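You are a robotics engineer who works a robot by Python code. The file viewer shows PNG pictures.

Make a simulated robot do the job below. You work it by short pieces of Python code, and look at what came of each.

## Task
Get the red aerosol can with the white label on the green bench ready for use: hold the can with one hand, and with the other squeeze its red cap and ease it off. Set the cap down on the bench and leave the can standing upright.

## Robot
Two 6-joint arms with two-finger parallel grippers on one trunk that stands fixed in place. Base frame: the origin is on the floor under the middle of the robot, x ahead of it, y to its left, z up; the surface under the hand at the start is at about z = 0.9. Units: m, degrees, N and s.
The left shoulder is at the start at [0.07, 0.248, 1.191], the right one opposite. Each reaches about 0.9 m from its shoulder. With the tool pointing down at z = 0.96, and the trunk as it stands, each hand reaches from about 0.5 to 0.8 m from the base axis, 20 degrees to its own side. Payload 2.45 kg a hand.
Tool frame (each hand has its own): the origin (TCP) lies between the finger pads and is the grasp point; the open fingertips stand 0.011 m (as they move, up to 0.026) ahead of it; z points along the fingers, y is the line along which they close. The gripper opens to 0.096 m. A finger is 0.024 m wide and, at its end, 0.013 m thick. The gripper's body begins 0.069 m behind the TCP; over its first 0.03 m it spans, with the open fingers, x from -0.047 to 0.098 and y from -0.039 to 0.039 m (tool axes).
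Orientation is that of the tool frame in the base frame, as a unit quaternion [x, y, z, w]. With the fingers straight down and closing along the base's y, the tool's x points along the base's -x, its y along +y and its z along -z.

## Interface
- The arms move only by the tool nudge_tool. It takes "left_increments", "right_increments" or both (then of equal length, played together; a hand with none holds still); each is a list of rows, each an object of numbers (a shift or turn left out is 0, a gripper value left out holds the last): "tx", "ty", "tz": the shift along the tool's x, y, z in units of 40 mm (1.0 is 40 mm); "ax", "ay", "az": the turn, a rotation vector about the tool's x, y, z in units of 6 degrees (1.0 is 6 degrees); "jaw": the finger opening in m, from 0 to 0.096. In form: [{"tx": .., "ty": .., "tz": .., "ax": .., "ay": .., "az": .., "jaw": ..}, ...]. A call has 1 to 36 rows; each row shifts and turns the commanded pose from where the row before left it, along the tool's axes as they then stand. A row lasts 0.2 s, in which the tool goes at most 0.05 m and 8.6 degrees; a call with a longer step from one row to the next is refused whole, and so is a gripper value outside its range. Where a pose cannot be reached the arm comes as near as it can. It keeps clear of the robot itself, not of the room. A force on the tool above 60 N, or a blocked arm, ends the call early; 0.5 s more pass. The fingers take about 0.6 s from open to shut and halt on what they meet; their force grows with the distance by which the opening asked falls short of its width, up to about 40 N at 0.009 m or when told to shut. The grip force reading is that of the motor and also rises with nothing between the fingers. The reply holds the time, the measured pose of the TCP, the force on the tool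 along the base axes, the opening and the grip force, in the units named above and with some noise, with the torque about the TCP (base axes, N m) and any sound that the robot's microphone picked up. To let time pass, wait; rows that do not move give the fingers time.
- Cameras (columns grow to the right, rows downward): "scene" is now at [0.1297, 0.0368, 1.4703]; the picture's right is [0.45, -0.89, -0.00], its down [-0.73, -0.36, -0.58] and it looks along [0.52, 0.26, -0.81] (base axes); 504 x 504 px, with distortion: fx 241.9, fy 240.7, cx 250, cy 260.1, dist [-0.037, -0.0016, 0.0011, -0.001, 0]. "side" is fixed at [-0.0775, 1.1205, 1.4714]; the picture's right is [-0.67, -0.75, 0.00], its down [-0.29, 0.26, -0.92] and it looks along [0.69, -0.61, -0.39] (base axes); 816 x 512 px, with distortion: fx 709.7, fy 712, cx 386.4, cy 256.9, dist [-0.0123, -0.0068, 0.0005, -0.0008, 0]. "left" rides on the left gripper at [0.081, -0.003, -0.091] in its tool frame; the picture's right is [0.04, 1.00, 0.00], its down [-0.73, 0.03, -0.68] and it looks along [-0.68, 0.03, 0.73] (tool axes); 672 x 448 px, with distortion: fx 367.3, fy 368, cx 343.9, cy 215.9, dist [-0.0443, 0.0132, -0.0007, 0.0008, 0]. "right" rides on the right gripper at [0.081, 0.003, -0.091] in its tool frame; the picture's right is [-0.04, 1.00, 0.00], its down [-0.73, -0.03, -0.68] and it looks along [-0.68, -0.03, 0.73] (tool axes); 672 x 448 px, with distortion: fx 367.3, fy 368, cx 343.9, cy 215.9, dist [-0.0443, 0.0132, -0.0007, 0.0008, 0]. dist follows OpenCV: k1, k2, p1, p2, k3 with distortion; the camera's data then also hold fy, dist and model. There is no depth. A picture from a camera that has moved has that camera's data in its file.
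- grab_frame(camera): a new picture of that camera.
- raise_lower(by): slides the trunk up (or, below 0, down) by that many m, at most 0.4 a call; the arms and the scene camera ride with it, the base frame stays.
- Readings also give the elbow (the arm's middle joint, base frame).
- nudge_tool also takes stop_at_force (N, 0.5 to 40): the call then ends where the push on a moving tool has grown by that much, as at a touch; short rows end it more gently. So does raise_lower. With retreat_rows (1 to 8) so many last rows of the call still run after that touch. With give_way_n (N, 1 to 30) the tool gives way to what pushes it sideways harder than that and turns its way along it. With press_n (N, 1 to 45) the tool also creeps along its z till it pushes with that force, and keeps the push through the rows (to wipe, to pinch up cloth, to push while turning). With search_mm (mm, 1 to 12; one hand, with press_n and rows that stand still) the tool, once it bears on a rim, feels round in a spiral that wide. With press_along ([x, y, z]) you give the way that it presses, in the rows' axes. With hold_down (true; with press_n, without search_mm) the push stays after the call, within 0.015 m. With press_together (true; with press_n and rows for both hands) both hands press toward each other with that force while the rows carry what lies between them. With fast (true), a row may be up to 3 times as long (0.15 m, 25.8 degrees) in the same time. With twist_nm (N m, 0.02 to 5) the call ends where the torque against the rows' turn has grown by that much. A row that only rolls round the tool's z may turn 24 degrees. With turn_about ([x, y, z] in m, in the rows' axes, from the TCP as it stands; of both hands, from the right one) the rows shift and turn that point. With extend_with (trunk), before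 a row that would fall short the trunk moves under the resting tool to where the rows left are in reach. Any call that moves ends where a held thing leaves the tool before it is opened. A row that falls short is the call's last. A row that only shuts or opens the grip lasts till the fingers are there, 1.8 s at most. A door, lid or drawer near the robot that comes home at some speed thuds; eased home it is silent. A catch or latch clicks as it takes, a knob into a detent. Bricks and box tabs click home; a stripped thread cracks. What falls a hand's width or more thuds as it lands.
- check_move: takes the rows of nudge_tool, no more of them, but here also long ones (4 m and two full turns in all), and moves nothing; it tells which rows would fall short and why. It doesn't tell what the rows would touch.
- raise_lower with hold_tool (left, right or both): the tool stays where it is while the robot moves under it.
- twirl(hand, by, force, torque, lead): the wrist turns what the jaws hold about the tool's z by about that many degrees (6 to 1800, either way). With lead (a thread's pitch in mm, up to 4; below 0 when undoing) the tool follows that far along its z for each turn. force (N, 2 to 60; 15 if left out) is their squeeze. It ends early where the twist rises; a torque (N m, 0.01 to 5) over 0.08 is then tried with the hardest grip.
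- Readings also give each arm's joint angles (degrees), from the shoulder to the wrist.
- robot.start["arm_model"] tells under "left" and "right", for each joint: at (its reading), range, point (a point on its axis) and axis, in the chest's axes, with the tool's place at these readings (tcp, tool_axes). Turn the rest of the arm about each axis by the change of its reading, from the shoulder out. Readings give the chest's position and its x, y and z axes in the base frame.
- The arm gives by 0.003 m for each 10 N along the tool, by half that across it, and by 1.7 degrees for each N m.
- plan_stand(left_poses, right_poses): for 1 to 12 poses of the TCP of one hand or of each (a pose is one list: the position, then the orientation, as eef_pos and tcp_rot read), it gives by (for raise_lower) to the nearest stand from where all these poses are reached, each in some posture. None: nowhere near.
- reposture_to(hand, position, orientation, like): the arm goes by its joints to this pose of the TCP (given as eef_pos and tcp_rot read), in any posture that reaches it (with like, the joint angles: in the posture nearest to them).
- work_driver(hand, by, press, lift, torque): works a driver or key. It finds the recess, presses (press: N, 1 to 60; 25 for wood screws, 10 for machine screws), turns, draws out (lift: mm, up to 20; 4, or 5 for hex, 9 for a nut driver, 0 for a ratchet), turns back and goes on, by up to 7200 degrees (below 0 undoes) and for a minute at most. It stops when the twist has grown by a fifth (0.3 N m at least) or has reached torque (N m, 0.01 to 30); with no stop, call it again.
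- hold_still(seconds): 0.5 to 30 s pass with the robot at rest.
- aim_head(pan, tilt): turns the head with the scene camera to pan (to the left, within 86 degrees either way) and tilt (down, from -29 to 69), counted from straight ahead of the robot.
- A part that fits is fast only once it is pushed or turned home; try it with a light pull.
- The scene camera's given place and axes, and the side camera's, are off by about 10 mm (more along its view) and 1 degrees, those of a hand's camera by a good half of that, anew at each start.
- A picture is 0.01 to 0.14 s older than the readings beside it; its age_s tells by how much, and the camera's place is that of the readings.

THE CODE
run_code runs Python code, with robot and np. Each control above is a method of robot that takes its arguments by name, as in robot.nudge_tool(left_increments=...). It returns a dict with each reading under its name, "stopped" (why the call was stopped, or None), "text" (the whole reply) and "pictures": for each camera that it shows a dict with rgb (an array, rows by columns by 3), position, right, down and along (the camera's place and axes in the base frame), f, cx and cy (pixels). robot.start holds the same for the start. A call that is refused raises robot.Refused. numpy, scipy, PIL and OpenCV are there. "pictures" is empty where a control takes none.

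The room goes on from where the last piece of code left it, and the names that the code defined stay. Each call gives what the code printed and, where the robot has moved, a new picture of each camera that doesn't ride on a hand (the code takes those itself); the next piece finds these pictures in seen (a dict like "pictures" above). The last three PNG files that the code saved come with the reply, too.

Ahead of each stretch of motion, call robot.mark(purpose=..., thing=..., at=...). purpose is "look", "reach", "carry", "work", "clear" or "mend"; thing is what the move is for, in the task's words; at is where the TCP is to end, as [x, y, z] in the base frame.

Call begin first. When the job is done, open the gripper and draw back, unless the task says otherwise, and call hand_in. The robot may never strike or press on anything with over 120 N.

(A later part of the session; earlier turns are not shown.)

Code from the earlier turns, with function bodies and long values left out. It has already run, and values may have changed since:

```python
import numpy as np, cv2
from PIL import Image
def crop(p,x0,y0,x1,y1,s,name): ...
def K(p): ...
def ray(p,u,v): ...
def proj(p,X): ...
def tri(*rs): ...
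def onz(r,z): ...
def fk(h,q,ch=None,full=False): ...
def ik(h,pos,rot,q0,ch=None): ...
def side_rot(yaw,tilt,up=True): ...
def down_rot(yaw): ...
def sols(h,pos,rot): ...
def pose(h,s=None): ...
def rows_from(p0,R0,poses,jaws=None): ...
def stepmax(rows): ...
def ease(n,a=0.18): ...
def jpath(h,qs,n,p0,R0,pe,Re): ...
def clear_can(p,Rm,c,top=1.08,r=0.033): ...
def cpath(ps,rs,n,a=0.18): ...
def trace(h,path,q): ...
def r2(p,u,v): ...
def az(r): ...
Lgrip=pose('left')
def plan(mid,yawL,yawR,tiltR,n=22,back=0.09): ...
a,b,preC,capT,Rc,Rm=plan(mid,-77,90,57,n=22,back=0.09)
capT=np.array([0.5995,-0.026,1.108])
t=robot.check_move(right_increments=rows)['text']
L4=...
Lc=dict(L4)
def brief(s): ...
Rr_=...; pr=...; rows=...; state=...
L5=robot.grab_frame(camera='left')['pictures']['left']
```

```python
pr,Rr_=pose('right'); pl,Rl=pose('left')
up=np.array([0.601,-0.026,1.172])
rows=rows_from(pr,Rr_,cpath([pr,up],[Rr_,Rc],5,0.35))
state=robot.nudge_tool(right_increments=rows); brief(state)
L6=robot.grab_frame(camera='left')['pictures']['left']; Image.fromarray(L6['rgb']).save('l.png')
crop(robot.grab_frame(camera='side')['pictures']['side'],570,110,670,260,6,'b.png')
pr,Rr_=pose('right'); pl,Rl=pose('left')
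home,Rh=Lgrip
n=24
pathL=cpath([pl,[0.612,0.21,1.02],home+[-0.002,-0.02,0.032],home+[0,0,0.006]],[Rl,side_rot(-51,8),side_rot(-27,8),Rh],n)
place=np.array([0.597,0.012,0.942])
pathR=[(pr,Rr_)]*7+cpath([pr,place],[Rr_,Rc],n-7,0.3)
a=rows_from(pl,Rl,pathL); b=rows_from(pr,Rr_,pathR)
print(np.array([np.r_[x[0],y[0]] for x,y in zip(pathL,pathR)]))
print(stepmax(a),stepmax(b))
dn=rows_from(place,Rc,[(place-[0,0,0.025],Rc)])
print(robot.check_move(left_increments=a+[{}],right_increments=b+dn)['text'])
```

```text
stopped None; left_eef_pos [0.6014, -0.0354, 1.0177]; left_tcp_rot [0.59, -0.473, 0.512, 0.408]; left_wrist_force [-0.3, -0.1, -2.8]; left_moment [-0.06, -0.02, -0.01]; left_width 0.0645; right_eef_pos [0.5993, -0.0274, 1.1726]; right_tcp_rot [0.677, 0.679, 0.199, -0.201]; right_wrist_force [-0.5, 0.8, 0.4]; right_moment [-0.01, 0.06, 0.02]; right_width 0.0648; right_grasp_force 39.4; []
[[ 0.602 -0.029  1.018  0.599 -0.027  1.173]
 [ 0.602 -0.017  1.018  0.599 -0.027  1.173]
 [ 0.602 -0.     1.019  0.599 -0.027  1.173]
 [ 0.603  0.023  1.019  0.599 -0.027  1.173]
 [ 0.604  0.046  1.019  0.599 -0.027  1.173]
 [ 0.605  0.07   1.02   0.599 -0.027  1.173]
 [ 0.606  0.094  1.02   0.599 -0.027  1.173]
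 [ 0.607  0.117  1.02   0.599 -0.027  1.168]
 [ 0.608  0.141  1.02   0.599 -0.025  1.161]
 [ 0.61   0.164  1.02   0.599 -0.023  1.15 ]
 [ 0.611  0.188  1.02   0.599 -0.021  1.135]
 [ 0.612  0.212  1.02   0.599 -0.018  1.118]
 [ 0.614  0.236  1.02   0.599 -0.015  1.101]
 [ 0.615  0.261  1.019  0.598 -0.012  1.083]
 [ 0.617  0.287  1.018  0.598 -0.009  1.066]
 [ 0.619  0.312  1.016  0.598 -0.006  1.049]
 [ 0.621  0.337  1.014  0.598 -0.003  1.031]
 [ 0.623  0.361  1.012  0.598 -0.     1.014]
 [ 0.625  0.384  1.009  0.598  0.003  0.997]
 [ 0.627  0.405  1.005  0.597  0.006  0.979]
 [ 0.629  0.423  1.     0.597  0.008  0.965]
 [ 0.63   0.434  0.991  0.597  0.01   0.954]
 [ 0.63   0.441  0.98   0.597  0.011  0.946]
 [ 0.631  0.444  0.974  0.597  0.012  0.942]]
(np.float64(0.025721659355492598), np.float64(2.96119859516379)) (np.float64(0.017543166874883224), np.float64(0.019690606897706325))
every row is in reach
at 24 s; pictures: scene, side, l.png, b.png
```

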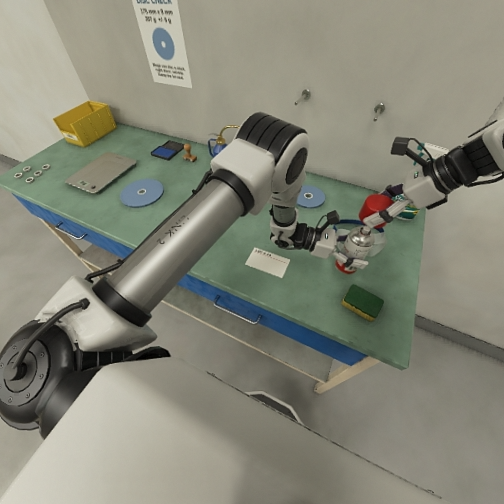

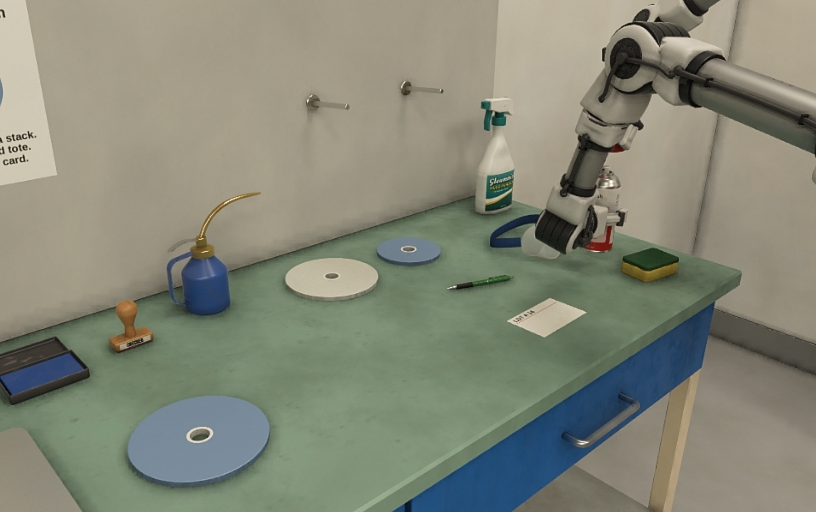

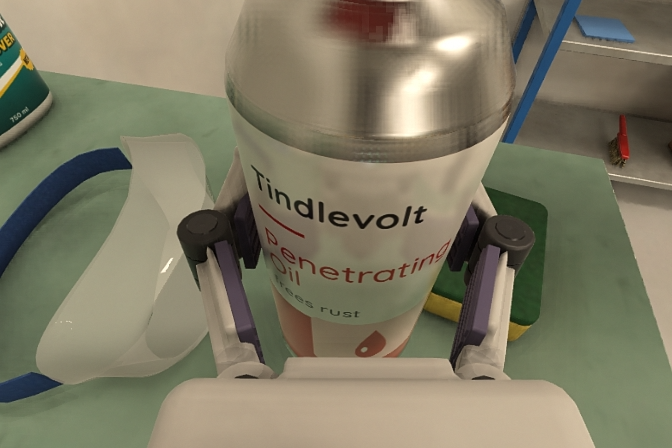

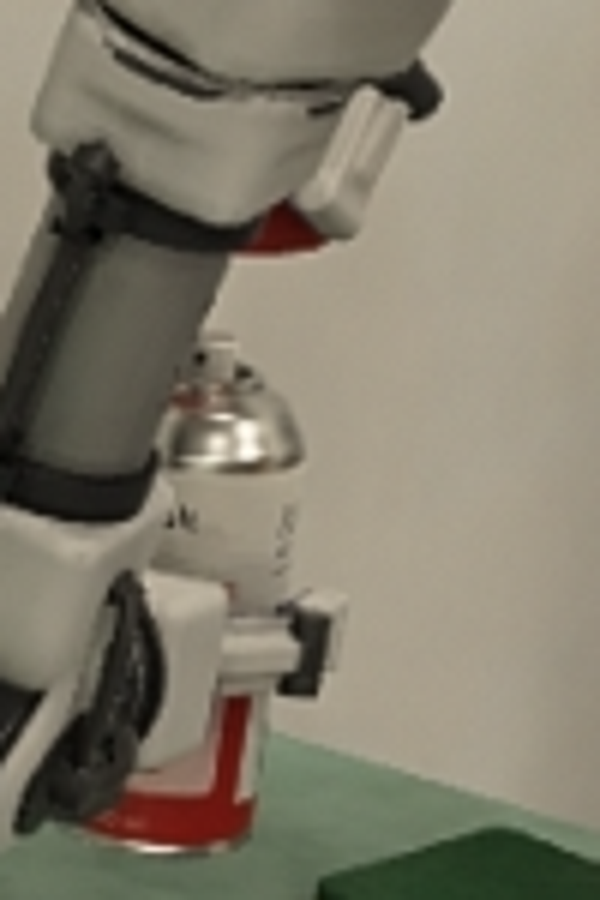

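```python
robot.mark(purpose='carry',thing='red cap and red aerosol can',at=[0.597,0.012,0.928])
state=robot.nudge_tool(left_increments=a,right_increments=b); brief(state)
if state['stopped'] is None:
    pr,Rr_=pose('right')
    rows=rows_from(pr,Rr_,[(pr-[0,0,0.002*(i+1)],Rr_) for i in range(12)])
    state=robot.nudge_tool(right_increments=rows,stop_at_force=3); print(state['text'])
Image.fromarray(robot.grab_frame(camera='right')['pictures']['right']['rgb']).save('r.png')
crop(robot.grab_frame(camera='side')['pictures']['side'],520,180,660,300,6,'b.png')
crop(robot.grab_frame(camera='scene')['pictures']['scene'],280,210,400,330,7,'a.png')
```

```text
stopped None; left_eef_pos [0.6317, 0.4444, 0.9729]; left_tcp_rot [0.735, -0.162, 0.642, 0.145]; left_wrist_force [-0.2, 0.0, -2.4]; left_moment [0.0, 0.01, 0.03]; left_width 0.0645; right_eef_pos [0.5987, 0.0139, 0.942]; right_tcp_rot [0.679, 0.676, 0.203, -0.201]; right_wrist_force [0.1, 0.3, 0.1]; right_moment [0.02, 0.04, 0.0]; right_width 0.0648; right_grasp_force 39.6; []
time: 32.3
left_eef_pos: [0.6318, 0.4444, 0.9728]
left_tcp_rot: [0.735, -0.162, 0.642, 0.145]
left_wrist_force: [0.2, -0.9, -2.4]
left_moment: [0.0, -0.07, -0.03]
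left_width: 0.0645
left_grasp_force: 39.0
left_joint angles: [104.5, 43.5, 0.0, 89.8, 109.8, -69.4, 6.8]
left_elbow: [0.3418, 0.5087, 1.2975]
right_eef_pos: [0.599, 0.0124, 0.9282]
right_tcp_rot: [0.68, 0.676, 0.201, -0.2]
right_wrist_force: [-0.1, 0.5, 0.5]
right_moment: [0.0, 0.04, 0.03]
right_width: 0.0648
right_grasp_force: 39.3
right_joint angles: [110.9, -18.6, 0.0, 80.7, 69.5, -40.7, 48.8]
right_elbow: [0.4153, -0.1276, 1.3599]
right joints allow a turn about the tool's z of: [120.0, -220.0]
trunk travel left (down, up): [-0.745, 0.095]
chest position: [0.0047, 0.0032, 1.2617]
chest axes: [[1.0, 0.0, -0.0046], [0.0, 1.0, -0.0022], [0.0046, 0.0022, 1.0]]
head pan, tilt: [26.7, 54.1]
stopped in row 9 (right hand): the force on the tool changed by as much as was asked; the commanded pose now lies on the row's line, as far along as the tool got
at 32 s; pictures: scene, side, r.png, b.png, a.png
```

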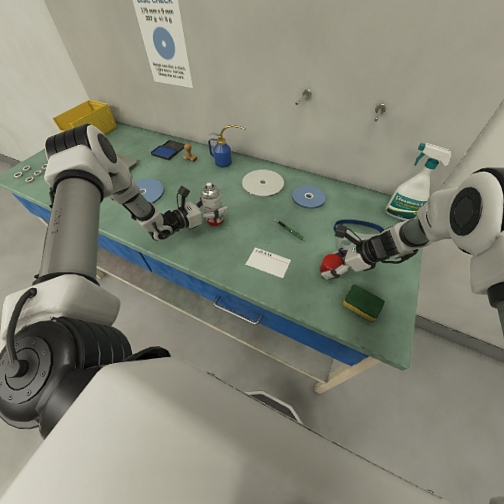

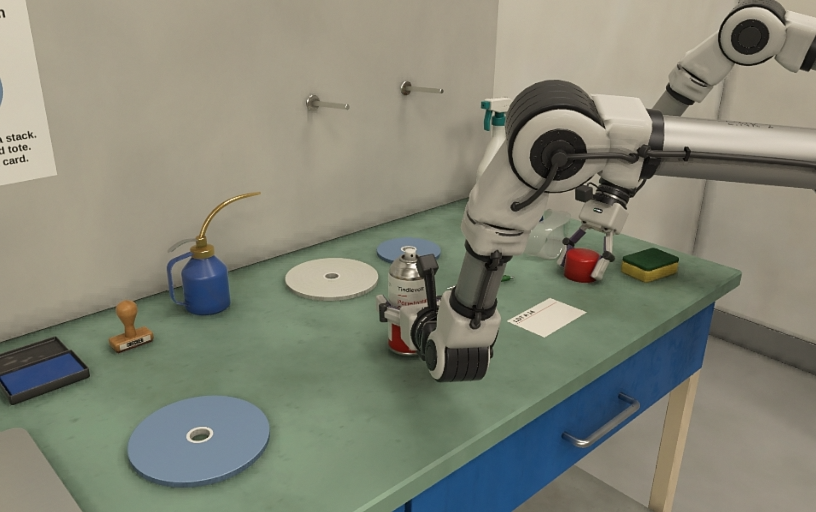

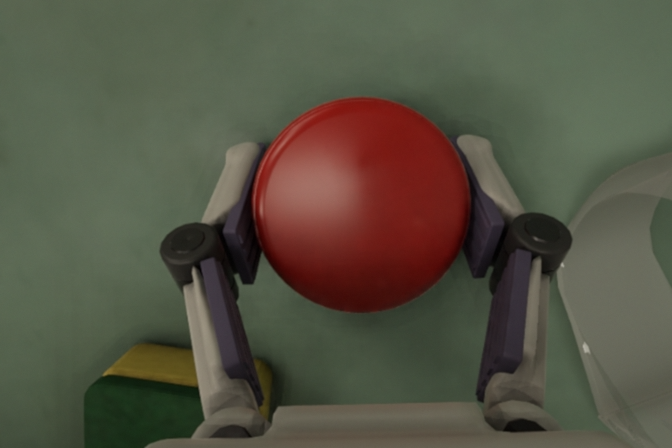

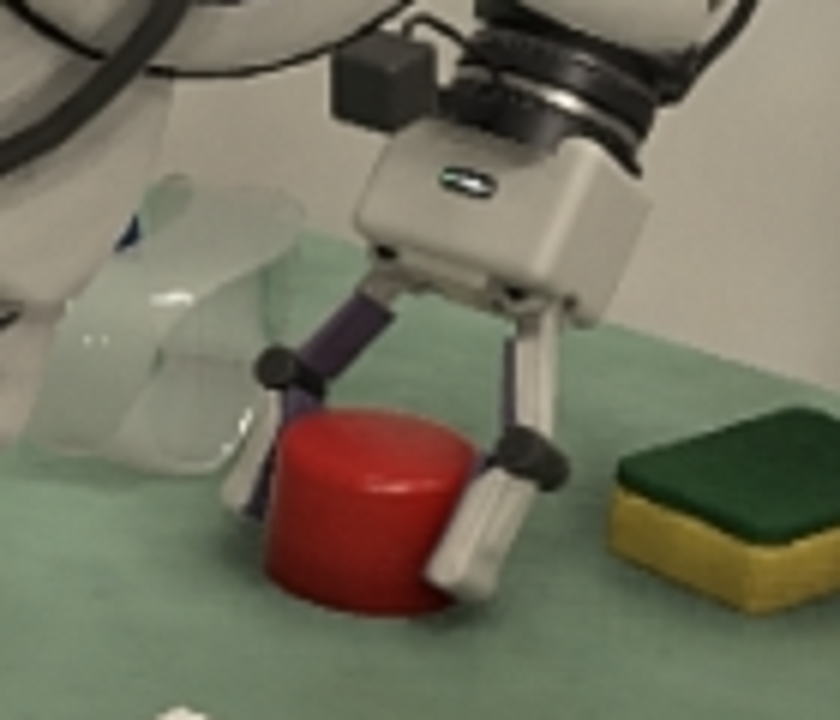

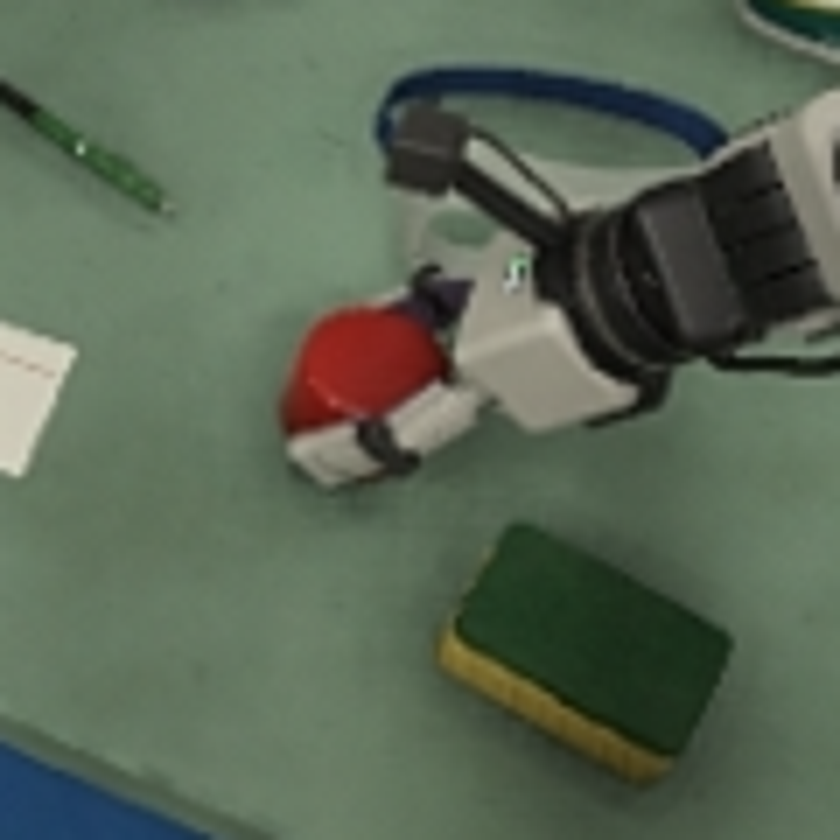

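```python
pl,Rl=pose('left')
robot.mark(purpose='carry',thing='red aerosol can',at=home.tolist())
rows=rows_from(pl,Rl,[(pl-[0,0,0.0015*(i+1)],Rl) for i in range(7)])
state=robot.nudge_tool(left_increments=rows,stop_at_force=4); brief(state)
pl,Rl=pose('left'); pr,Rr_=pose('right')
endL=pl-0.10*Rl[:,2]+[0,0,0.035]; endR=pr-0.13*Rr_[:,2]+[0,0,0.02]
n=10
pathL=cpath([pl,pl-0.06*Rl[:,2]+[0,0,0.004],endL],[Rl]*3,n,0.3); pathR=cpath([pr,endR],[Rr_]*2,n,0.3)
a=[{'jaw':0.072},{'jaw':0.096}]+rows_from(pl,Rl,pathL); b=[{'jaw':0.072},{'jaw':0.086}]+rows_from(pr,Rr_,pathR)
t=robot.check_move(left_increments=a,right_increments=b)['text']; print(t)
if t.startswith('every') and state['stopped'] and abs(pl[2]-0.968)<0.003:
    robot.mark(purpose='clear',thing='red aerosol can and red cap',at=endL.tolist())
    state=robot.nudge_tool(left_increments=a,right_increments=b); print(state['text'])
Image.fromarray(robot.grab_frame(camera='right')['pictures']['right']['rgb']).save('r.png')
Image.fromarray(robot.grab_frame(camera='left')['pictures']['left']['rgb']).save('l.png')
crop(robot.grab_frame(camera='side')['pictures']['side'],340,180,700,400,3,'b.png')
```

```text
stopped stopped in row 6 (left hand): the force on the tool changed by as much as was asked; the commanded pose now lies on the row's line, as far along as the tool got; left_eef_pos [0.6331, 0.4453, 0.9678]; left_tcp_rot [0.736, -0.162, 0.642, 0.145]; left_wrist_force [0.1, 0.2, -1.4]; left_moment [0.0, -0.04, -0.01]; left_width 0.0645; right_eef_pos [0.5989, 0.0127, 0.9282]; right_tcp_rot [0.68, 0.676, 0.202, -0.2]; right_wrist_force [-1.1, -0.1, -0.8]; right_moment [-0.01, -0.02, -0.04]; right_width 0.0648; right_grasp_force 39.6; []
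every row is in reach
time: 38.2
left_eef_pos: [0.5424, 0.4869, 1.0154]
left_tcp_rot: [0.736, -0.162, 0.641, 0.145]
left_wrist_force: [0.5, 0.3, -0.1]
left_moment: [-0.01, -0.02, -0.01]
left_width: 0.0956
left_grasp_force: 0.1
left_joint angles: [126.8, 73.1, 0.0, 102.7, 84.5, -47.5, 2.9]
left_elbow: [0.1756, 0.6056, 1.3021]
right_eef_pos: [0.5985, -0.0589, 1.0573]
right_tcp_rot: [0.679, 0.677, 0.202, -0.2]
right_wrist_force: [-0.4, -1.1, -0.9]
right_moment: [0.02, 0.02, 0.01]
right_width: 0.086
right_grasp_force: 0.0
right_joint angles: [127.8, -10.7, 0.0, 90.5, 58.1, -48.0, 54.2]
right_elbow: [0.3814, -0.1787, 1.4626]
left joints allow a turn about the tool's z of: [170.0, -170.0]
right joints allow a turn about the tool's z of: [110.0, -220.0]
trunk travel left (down, up): [-0.745, 0.095]
chest position: [0.0056, 0.002, 1.2605]
chest axes: [[1.0, 0.0, -0.0036], [0.0, 1.0, -0.0021], [0.0036, 0.0021, 1.0]]
head pan, tilt: [26.7, 54.1]
at 38 s; pictures: scene, side, r.png, l.png, b.png
```

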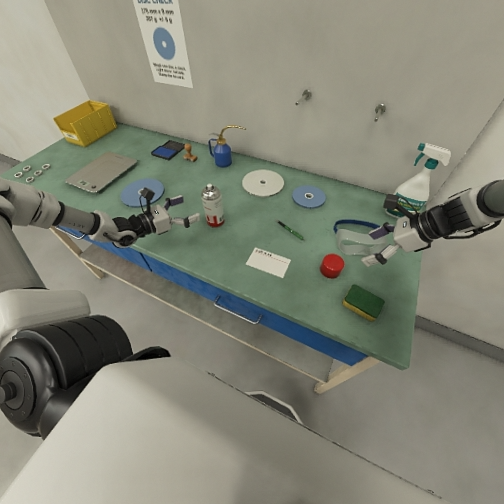

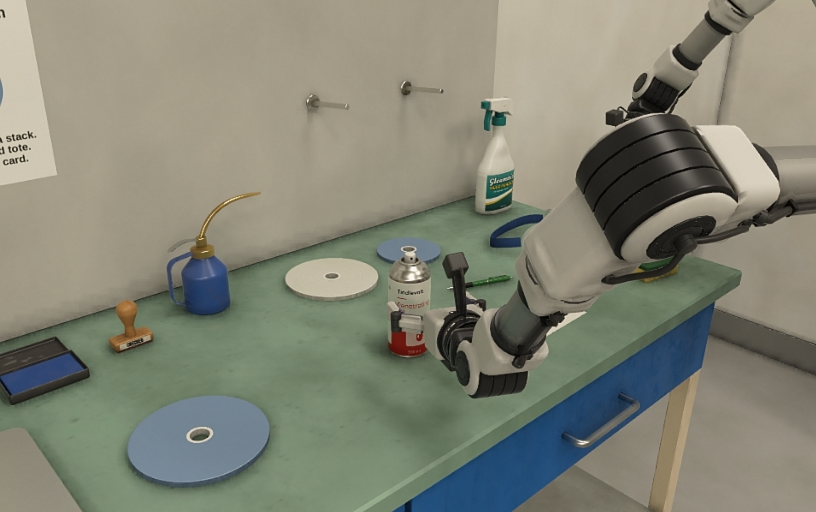

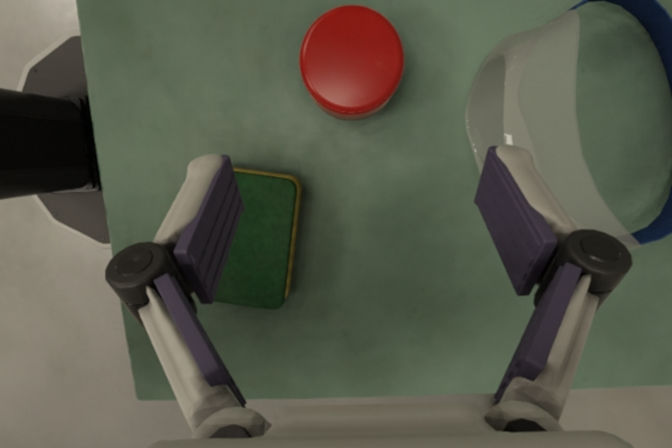

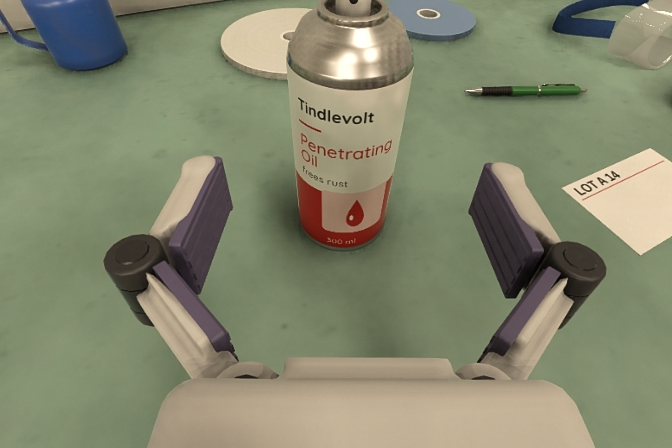

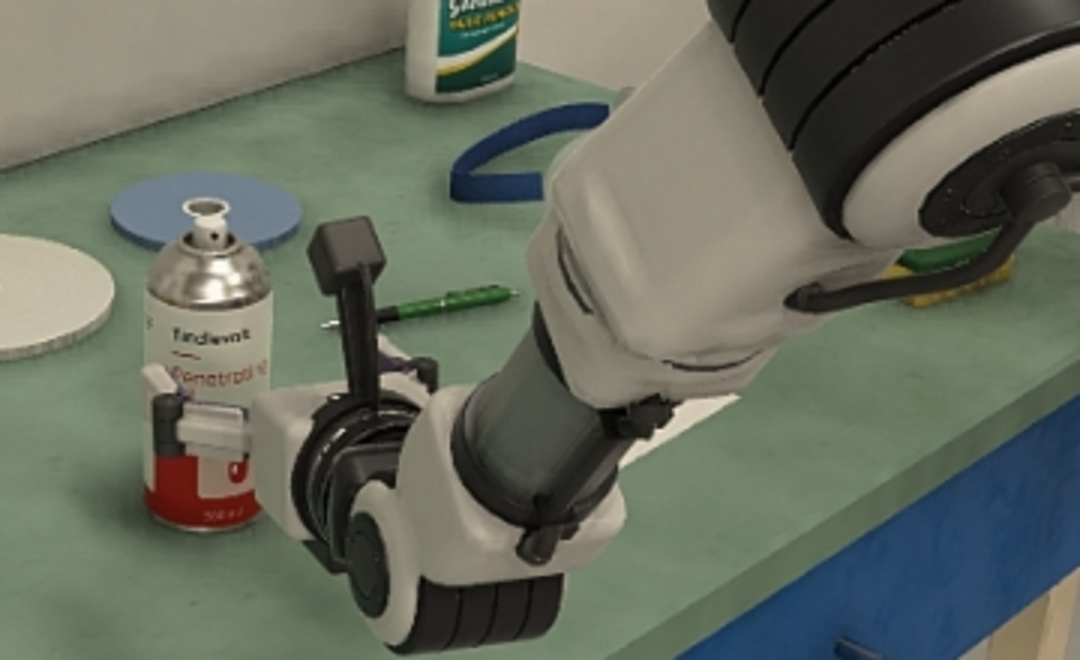

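Request:
hand_in()

```text
Handed in.
```

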